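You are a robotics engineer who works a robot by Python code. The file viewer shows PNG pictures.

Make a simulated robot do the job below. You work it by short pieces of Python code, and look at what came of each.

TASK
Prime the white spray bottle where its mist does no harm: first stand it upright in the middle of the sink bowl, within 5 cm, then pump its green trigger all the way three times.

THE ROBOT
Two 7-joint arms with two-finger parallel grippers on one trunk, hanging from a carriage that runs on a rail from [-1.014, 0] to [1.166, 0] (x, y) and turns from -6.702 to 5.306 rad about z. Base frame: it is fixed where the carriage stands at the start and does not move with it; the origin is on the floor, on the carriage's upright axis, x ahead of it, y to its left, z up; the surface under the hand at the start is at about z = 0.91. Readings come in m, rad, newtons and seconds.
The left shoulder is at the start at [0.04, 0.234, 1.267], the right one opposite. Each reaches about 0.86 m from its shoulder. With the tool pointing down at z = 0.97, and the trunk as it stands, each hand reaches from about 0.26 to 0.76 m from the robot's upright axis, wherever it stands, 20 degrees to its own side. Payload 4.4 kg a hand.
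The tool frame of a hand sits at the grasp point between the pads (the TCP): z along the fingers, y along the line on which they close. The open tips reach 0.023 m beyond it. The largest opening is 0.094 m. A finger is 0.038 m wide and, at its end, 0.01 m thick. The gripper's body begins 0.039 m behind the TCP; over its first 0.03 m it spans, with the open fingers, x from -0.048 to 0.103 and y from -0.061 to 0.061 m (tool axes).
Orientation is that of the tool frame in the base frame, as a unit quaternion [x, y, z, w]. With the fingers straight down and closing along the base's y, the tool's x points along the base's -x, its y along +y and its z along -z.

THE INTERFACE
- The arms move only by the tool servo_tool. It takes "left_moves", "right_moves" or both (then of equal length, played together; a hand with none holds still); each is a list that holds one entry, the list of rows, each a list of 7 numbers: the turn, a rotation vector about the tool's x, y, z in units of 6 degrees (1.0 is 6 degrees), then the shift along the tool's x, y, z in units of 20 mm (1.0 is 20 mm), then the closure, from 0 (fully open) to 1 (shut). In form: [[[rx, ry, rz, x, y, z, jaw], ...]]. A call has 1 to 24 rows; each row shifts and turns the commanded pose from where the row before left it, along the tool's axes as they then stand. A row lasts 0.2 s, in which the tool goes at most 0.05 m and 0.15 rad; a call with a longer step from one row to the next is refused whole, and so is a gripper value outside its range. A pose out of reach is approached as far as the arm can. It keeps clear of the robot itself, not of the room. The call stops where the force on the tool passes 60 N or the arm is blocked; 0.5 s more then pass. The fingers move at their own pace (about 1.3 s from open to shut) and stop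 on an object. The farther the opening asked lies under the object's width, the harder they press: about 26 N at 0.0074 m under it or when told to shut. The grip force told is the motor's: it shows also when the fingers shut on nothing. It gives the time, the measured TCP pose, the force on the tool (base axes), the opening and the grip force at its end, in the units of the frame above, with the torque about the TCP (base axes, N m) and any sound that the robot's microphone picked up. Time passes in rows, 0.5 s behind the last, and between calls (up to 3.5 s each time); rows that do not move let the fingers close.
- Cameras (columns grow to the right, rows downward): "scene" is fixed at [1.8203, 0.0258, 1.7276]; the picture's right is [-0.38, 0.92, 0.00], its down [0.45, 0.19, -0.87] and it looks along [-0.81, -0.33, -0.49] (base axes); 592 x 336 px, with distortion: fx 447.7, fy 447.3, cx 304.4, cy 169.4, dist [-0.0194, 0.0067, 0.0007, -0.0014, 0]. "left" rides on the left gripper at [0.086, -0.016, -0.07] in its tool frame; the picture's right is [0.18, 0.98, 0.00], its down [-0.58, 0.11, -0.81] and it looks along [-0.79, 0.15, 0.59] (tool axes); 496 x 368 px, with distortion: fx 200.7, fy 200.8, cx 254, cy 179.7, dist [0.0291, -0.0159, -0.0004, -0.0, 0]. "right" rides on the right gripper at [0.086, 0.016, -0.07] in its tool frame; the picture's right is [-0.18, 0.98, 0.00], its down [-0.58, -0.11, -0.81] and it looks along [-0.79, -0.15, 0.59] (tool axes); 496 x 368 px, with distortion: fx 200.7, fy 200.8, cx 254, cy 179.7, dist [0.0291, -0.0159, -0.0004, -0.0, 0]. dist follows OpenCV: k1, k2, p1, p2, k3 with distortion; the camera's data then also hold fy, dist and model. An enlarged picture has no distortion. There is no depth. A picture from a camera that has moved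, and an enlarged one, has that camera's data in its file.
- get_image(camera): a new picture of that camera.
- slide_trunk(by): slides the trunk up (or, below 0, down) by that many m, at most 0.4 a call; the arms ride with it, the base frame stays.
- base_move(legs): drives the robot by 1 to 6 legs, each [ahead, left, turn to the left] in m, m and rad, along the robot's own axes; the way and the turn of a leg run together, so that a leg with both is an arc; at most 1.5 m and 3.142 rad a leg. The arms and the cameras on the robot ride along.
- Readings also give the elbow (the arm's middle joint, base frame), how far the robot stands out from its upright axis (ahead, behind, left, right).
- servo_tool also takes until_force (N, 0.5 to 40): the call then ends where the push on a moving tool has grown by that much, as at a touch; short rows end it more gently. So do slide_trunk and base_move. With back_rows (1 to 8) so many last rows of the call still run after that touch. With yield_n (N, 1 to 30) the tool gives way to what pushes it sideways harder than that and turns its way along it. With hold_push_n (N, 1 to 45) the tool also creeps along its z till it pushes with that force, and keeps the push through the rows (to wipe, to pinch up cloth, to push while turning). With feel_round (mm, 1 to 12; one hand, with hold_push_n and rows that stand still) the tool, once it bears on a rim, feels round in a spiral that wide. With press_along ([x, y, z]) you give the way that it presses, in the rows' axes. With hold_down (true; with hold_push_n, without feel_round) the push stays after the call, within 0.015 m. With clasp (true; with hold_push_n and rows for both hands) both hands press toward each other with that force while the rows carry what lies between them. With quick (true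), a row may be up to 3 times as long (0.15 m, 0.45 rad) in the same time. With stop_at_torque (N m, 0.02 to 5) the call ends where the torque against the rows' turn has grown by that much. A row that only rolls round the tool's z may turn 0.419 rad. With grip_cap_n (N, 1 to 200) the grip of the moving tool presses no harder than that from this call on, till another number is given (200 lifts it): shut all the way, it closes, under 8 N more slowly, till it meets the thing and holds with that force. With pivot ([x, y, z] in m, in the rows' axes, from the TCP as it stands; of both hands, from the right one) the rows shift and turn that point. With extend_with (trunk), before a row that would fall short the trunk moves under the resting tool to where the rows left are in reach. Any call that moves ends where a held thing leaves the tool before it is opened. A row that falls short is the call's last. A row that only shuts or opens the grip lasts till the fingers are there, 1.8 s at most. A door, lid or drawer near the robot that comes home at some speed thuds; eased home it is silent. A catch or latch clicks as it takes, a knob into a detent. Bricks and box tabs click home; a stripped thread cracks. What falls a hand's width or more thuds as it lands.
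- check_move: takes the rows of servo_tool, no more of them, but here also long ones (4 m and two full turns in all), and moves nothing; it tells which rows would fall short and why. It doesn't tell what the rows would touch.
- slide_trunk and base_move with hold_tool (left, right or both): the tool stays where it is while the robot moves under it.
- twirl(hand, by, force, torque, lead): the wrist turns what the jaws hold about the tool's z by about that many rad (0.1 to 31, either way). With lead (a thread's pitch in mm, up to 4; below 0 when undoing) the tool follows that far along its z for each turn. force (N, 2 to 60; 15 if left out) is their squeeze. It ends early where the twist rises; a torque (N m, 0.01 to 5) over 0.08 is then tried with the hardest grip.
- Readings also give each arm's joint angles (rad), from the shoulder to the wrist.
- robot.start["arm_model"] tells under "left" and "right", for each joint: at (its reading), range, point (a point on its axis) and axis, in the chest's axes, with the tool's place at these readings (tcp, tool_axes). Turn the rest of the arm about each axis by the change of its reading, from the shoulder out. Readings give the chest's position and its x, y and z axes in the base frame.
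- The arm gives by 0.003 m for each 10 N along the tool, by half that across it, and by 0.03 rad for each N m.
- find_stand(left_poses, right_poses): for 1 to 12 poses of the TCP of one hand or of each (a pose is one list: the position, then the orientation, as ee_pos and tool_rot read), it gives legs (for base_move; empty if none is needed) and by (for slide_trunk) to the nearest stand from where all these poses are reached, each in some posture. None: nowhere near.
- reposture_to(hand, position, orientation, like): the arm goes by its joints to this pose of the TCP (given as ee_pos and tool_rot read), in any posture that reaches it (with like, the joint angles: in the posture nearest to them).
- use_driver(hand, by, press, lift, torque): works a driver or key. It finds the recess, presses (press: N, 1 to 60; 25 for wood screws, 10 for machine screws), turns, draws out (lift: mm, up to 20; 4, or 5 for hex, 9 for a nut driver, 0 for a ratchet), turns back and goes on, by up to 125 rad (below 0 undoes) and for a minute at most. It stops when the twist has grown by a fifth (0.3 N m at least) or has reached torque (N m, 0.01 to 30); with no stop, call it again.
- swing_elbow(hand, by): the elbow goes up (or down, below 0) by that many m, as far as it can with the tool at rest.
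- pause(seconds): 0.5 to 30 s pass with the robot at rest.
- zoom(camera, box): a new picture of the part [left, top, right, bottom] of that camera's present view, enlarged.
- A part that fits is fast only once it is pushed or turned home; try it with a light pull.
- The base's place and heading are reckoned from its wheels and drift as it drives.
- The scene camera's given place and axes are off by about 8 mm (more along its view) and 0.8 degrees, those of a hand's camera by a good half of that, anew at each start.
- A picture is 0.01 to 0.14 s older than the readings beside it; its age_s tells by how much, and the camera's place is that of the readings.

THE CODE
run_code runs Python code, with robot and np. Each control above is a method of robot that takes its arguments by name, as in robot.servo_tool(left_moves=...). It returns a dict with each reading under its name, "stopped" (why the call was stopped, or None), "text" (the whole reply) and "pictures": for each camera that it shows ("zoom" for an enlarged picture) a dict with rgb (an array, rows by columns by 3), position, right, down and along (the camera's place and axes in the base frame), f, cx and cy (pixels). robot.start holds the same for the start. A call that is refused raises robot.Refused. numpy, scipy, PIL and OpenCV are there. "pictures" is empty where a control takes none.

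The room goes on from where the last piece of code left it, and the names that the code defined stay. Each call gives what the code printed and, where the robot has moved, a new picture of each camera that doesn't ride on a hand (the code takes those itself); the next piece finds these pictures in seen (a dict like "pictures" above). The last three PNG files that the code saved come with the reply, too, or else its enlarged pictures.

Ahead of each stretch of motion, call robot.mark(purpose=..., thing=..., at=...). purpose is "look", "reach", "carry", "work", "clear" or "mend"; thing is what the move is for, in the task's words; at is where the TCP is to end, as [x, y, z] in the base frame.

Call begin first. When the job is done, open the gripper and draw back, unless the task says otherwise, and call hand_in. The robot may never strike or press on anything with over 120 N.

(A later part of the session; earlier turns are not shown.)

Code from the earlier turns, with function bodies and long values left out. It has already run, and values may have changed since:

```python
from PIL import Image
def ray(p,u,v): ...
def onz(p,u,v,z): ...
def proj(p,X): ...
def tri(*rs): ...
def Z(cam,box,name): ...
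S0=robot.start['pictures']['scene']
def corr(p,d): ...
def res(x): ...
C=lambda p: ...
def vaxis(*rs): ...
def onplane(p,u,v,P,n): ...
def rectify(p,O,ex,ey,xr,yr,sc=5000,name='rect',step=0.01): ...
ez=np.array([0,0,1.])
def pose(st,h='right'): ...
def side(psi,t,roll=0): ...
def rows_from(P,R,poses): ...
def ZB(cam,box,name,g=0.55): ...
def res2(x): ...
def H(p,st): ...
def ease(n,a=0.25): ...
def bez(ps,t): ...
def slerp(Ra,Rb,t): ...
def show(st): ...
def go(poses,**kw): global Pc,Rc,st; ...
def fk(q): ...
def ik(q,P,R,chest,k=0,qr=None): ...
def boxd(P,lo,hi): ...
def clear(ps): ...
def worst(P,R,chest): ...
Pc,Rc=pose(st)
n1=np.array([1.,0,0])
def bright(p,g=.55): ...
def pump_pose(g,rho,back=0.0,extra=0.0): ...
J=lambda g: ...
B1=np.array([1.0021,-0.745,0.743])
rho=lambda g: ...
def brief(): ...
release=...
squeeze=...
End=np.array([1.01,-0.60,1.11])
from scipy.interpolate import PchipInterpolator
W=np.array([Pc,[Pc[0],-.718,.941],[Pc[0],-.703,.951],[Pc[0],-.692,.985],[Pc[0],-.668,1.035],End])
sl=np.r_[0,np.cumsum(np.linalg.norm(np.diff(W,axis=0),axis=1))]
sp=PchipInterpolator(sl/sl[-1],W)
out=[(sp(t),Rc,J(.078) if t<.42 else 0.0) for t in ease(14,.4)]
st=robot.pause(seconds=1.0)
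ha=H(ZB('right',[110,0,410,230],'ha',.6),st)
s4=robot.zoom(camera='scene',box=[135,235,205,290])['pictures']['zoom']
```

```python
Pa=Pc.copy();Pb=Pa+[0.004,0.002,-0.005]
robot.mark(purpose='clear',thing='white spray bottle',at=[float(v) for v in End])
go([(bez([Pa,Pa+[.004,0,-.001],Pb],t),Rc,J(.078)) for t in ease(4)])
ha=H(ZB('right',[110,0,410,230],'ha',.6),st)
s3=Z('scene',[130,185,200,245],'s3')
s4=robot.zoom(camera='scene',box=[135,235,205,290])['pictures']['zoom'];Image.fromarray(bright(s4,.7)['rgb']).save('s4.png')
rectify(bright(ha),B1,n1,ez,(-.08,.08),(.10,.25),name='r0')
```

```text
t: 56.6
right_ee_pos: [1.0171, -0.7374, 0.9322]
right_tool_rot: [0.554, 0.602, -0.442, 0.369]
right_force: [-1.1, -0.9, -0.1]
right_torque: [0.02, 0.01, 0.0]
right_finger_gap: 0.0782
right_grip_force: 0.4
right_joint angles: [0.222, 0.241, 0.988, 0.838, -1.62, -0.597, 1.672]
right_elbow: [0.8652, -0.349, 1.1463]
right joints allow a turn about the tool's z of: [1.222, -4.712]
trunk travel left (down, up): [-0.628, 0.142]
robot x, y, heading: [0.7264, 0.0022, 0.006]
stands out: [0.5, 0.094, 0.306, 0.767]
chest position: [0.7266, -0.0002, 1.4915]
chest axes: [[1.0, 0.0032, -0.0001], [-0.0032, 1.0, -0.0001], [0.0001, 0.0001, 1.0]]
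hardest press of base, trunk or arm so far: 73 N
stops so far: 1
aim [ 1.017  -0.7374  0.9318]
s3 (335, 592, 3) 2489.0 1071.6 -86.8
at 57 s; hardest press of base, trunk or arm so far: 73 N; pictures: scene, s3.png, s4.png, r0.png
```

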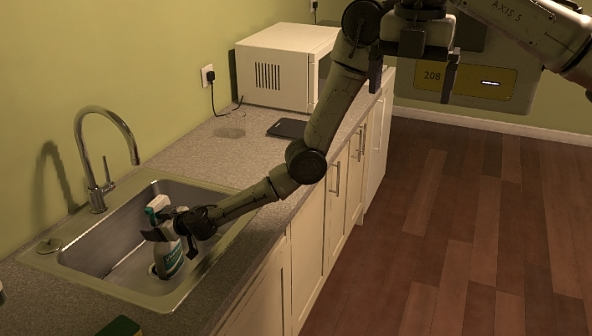

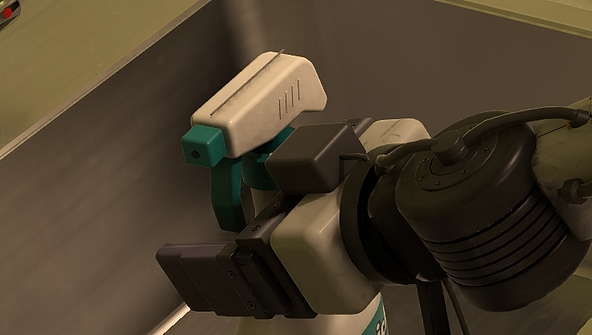

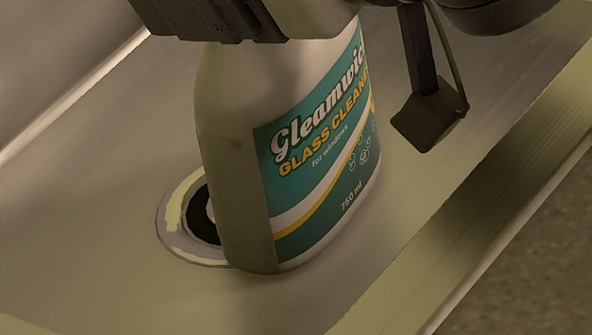

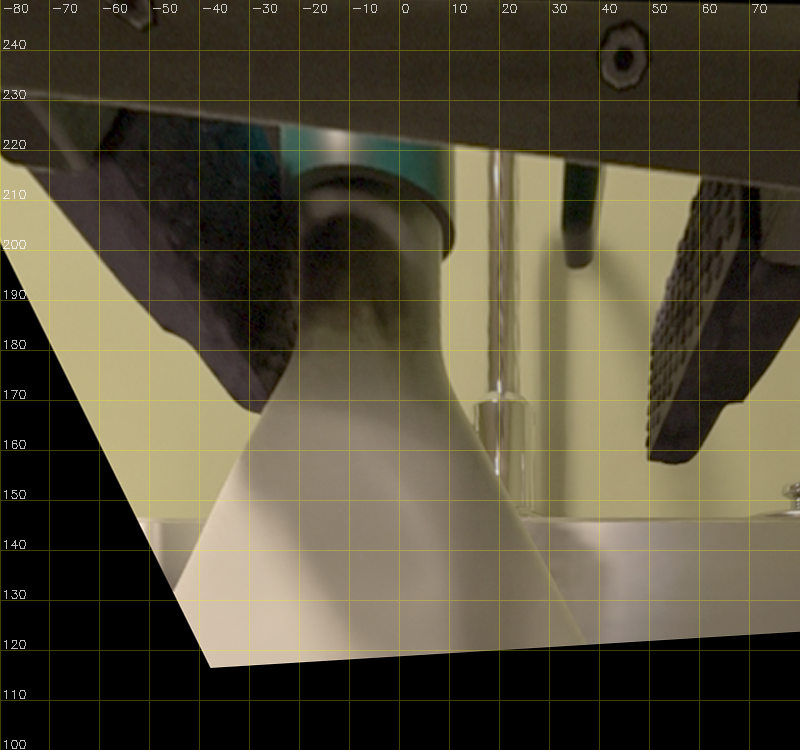

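```python
W=np.array([Pc,[1.014,-.718,.933],[1.014,-.703,.942],[1.014,-.692,.981],[1.013,-.668,1.033],End])
sl=np.r_[0,np.cumsum(np.linalg.norm(np.diff(W,axis=0),axis=1))];sp=PchipInterpolator(sl/sl[-1],W)
out=[(sp(t),Rc,J(.078) if t<.25 else 0.0) for t in ease(15,.4)]
cl=[round(boxd(np.array([p+[0,.122,-.058],p+[0,.103,-.083],p+[0,.113,-.07],p+[0,.13,-.04]]),[0,-.562,0],[2,0,.916]).min(),3) for p,r,j in out];print(cl)
if min(cl)>=0.005:
    robot.mark(purpose='clear',thing='white spray bottle',at=[float(v) for v in End])
    go(out)
hf=H(robot.get_image(camera='right')['pictures']['right'],st);Image.fromarray(bright(hf,.7)['rgb']).resize((992,736),Image.BICUBIC).save('hf.png')
s3=Z('scene',[120,188,220,290],'s3')
s5=Z('scene',[0,150,290,325],'s5')
```

```text
[np.float64(0.043), np.float64(0.036), np.float64(0.026), np.float64(0.012), np.float64(0.006), np.float64(0.011), np.float64(0.018), np.float64(0.032), np.float64(0.053), np.float64(0.072), np.float64(0.087), np.float64(0.098), np.float64(0.105), np.float64(0.11), np.float64(0.111)]
t: 60.0
right_ee_pos: [1.0099, -0.5997, 1.1084]
right_tool_rot: [0.554, 0.601, -0.441, 0.371]
right_force: [-0.6, -0.5, 0.1]
right_torque: [0.0, 0.01, -0.02]
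right_finger_gap: 0.0945
right_grip_force: 0.0
right_joint angles: [0.134, -0.218, 0.956, 1.885, -1.08, -0.817, 0.757]
right_elbow: [0.8379, -0.1781, 1.1259]
right joints allow a turn about the tool's z of: [0.0, -5.236]
trunk travel left (down, up): [-0.628, 0.142]
robot x, y, heading: [0.7264, 0.0022, 0.006]
stands out: [0.5, 0.094, 0.306, 0.629]
chest position: [0.7277, 0.0004, 1.4905]
chest axes: [[1.0, 0.0034, 0.0001], [-0.0034, 1.0, 0.0], [-0.0001, 0.0, 1.0]]
hardest press of base, trunk or arm so far: 73 N
stops so far: 1
aim [ 1.01 -0.6   1.11]
s3 (335, 592, 3) 1463.7 735.9 -60.9
s5 (335, 592, 3) 849.8 585.5 37.3
at 60 s; hardest press of base, trunk or arm so far: 73 N; pictures: scene, hf.png, s3.png, s5.png
```

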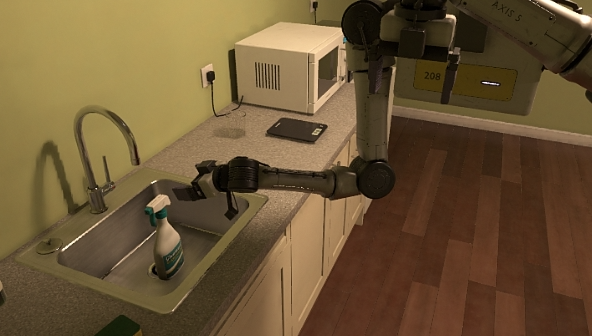

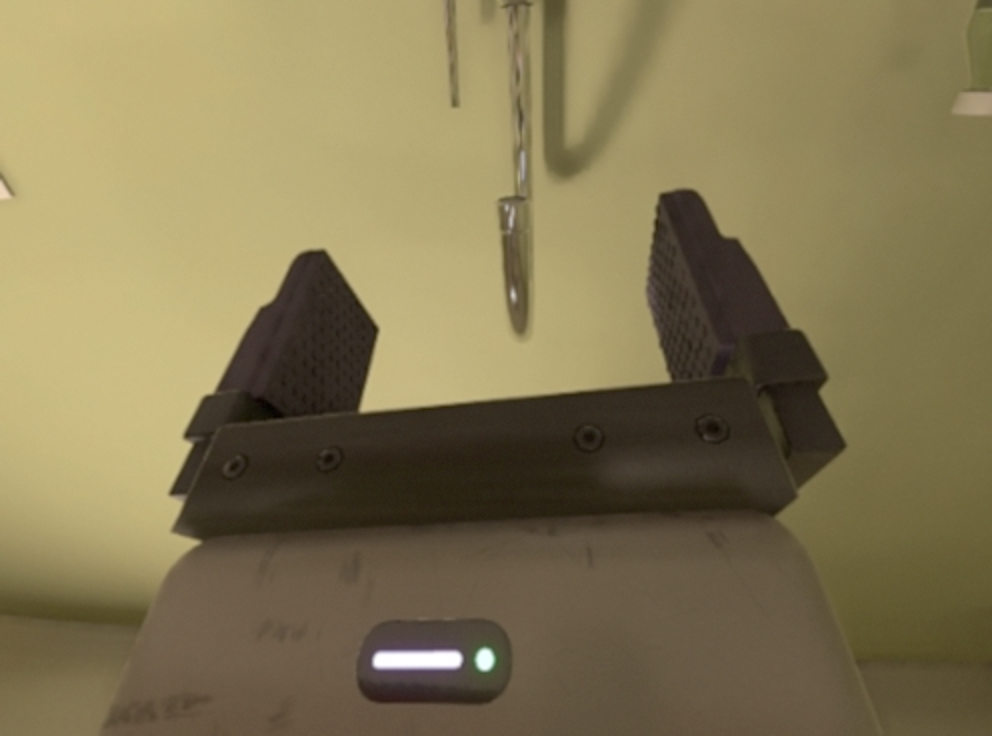

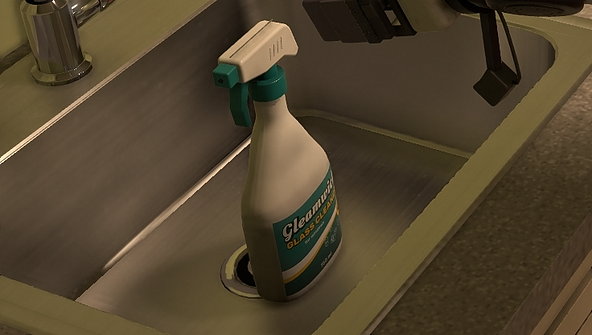

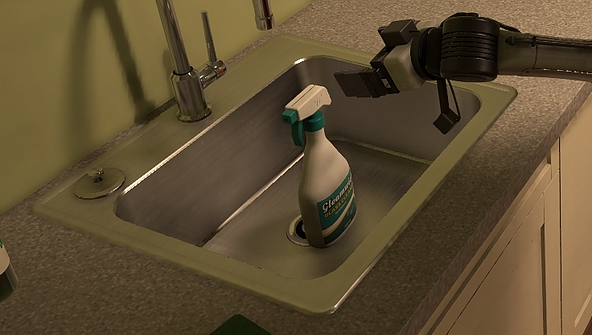

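```python
c=onz(C(s3),267.5,84,0.743+0.216);print('collar',c,'off middle',np.linalg.norm(c[:2]-[1.008,-.745]))
print('base pts',[onz(C(s3),*uv,.743) for uv in[(272,302),(338,250)]])
a=robot.get_image(camera='scene')['pictures']['scene']
Image.fromarray(np.vstack([S0['rgb'],a['rgb']])).resize((888,1008),Image.BICUBIC).save('cmp.png')
m4=Z('scene',[225,5,405,125],'m4')
```

```text
collar [ 1.0004 -0.7425  0.959 ] off middle 0.007953420936348276
base pts [array([ 1.0496, -0.7405,  0.743 ]), array([ 0.9674, -0.7254,  0.743 ])]
m4 (335, 592, 3) 1238.5 266.0 457.4
at 60 s; hardest press of base, trunk or arm so far: 73 N; pictures: cmp.png, m4.png
```

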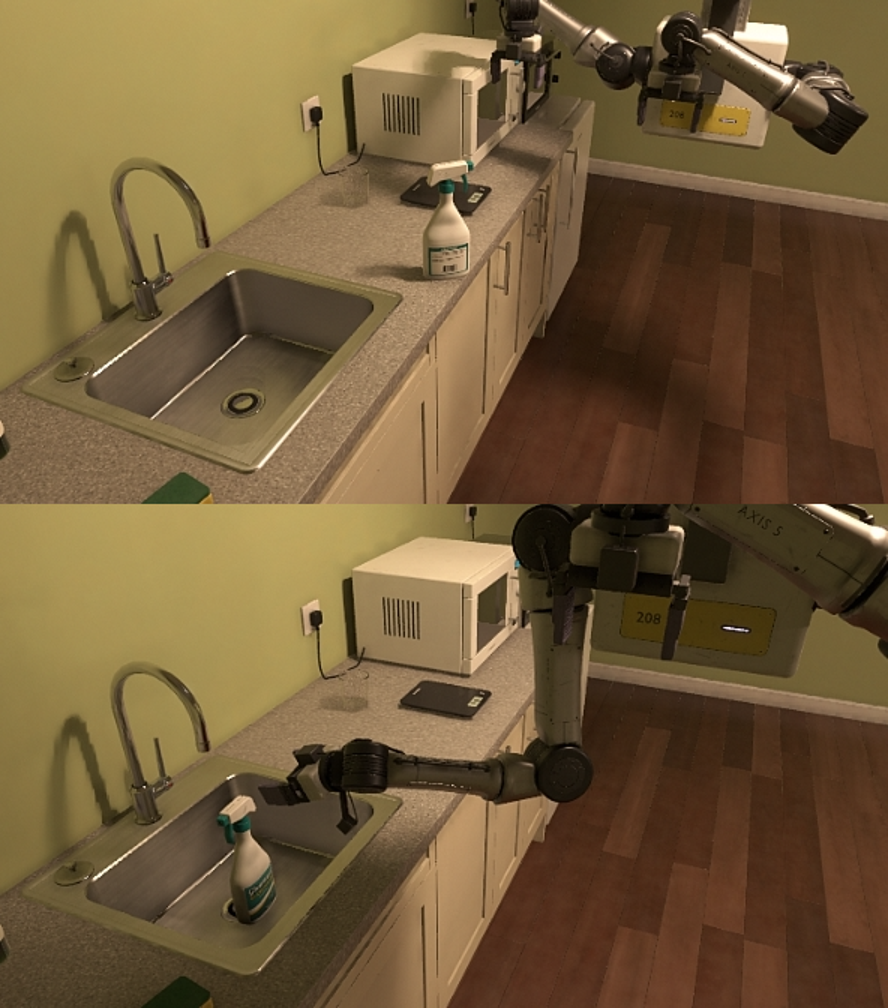

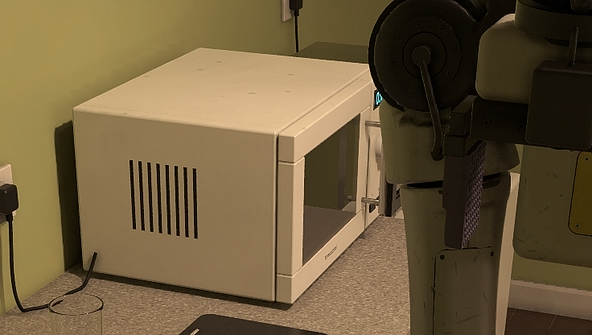

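Request:
hand_in()

```text
Handed in.
```

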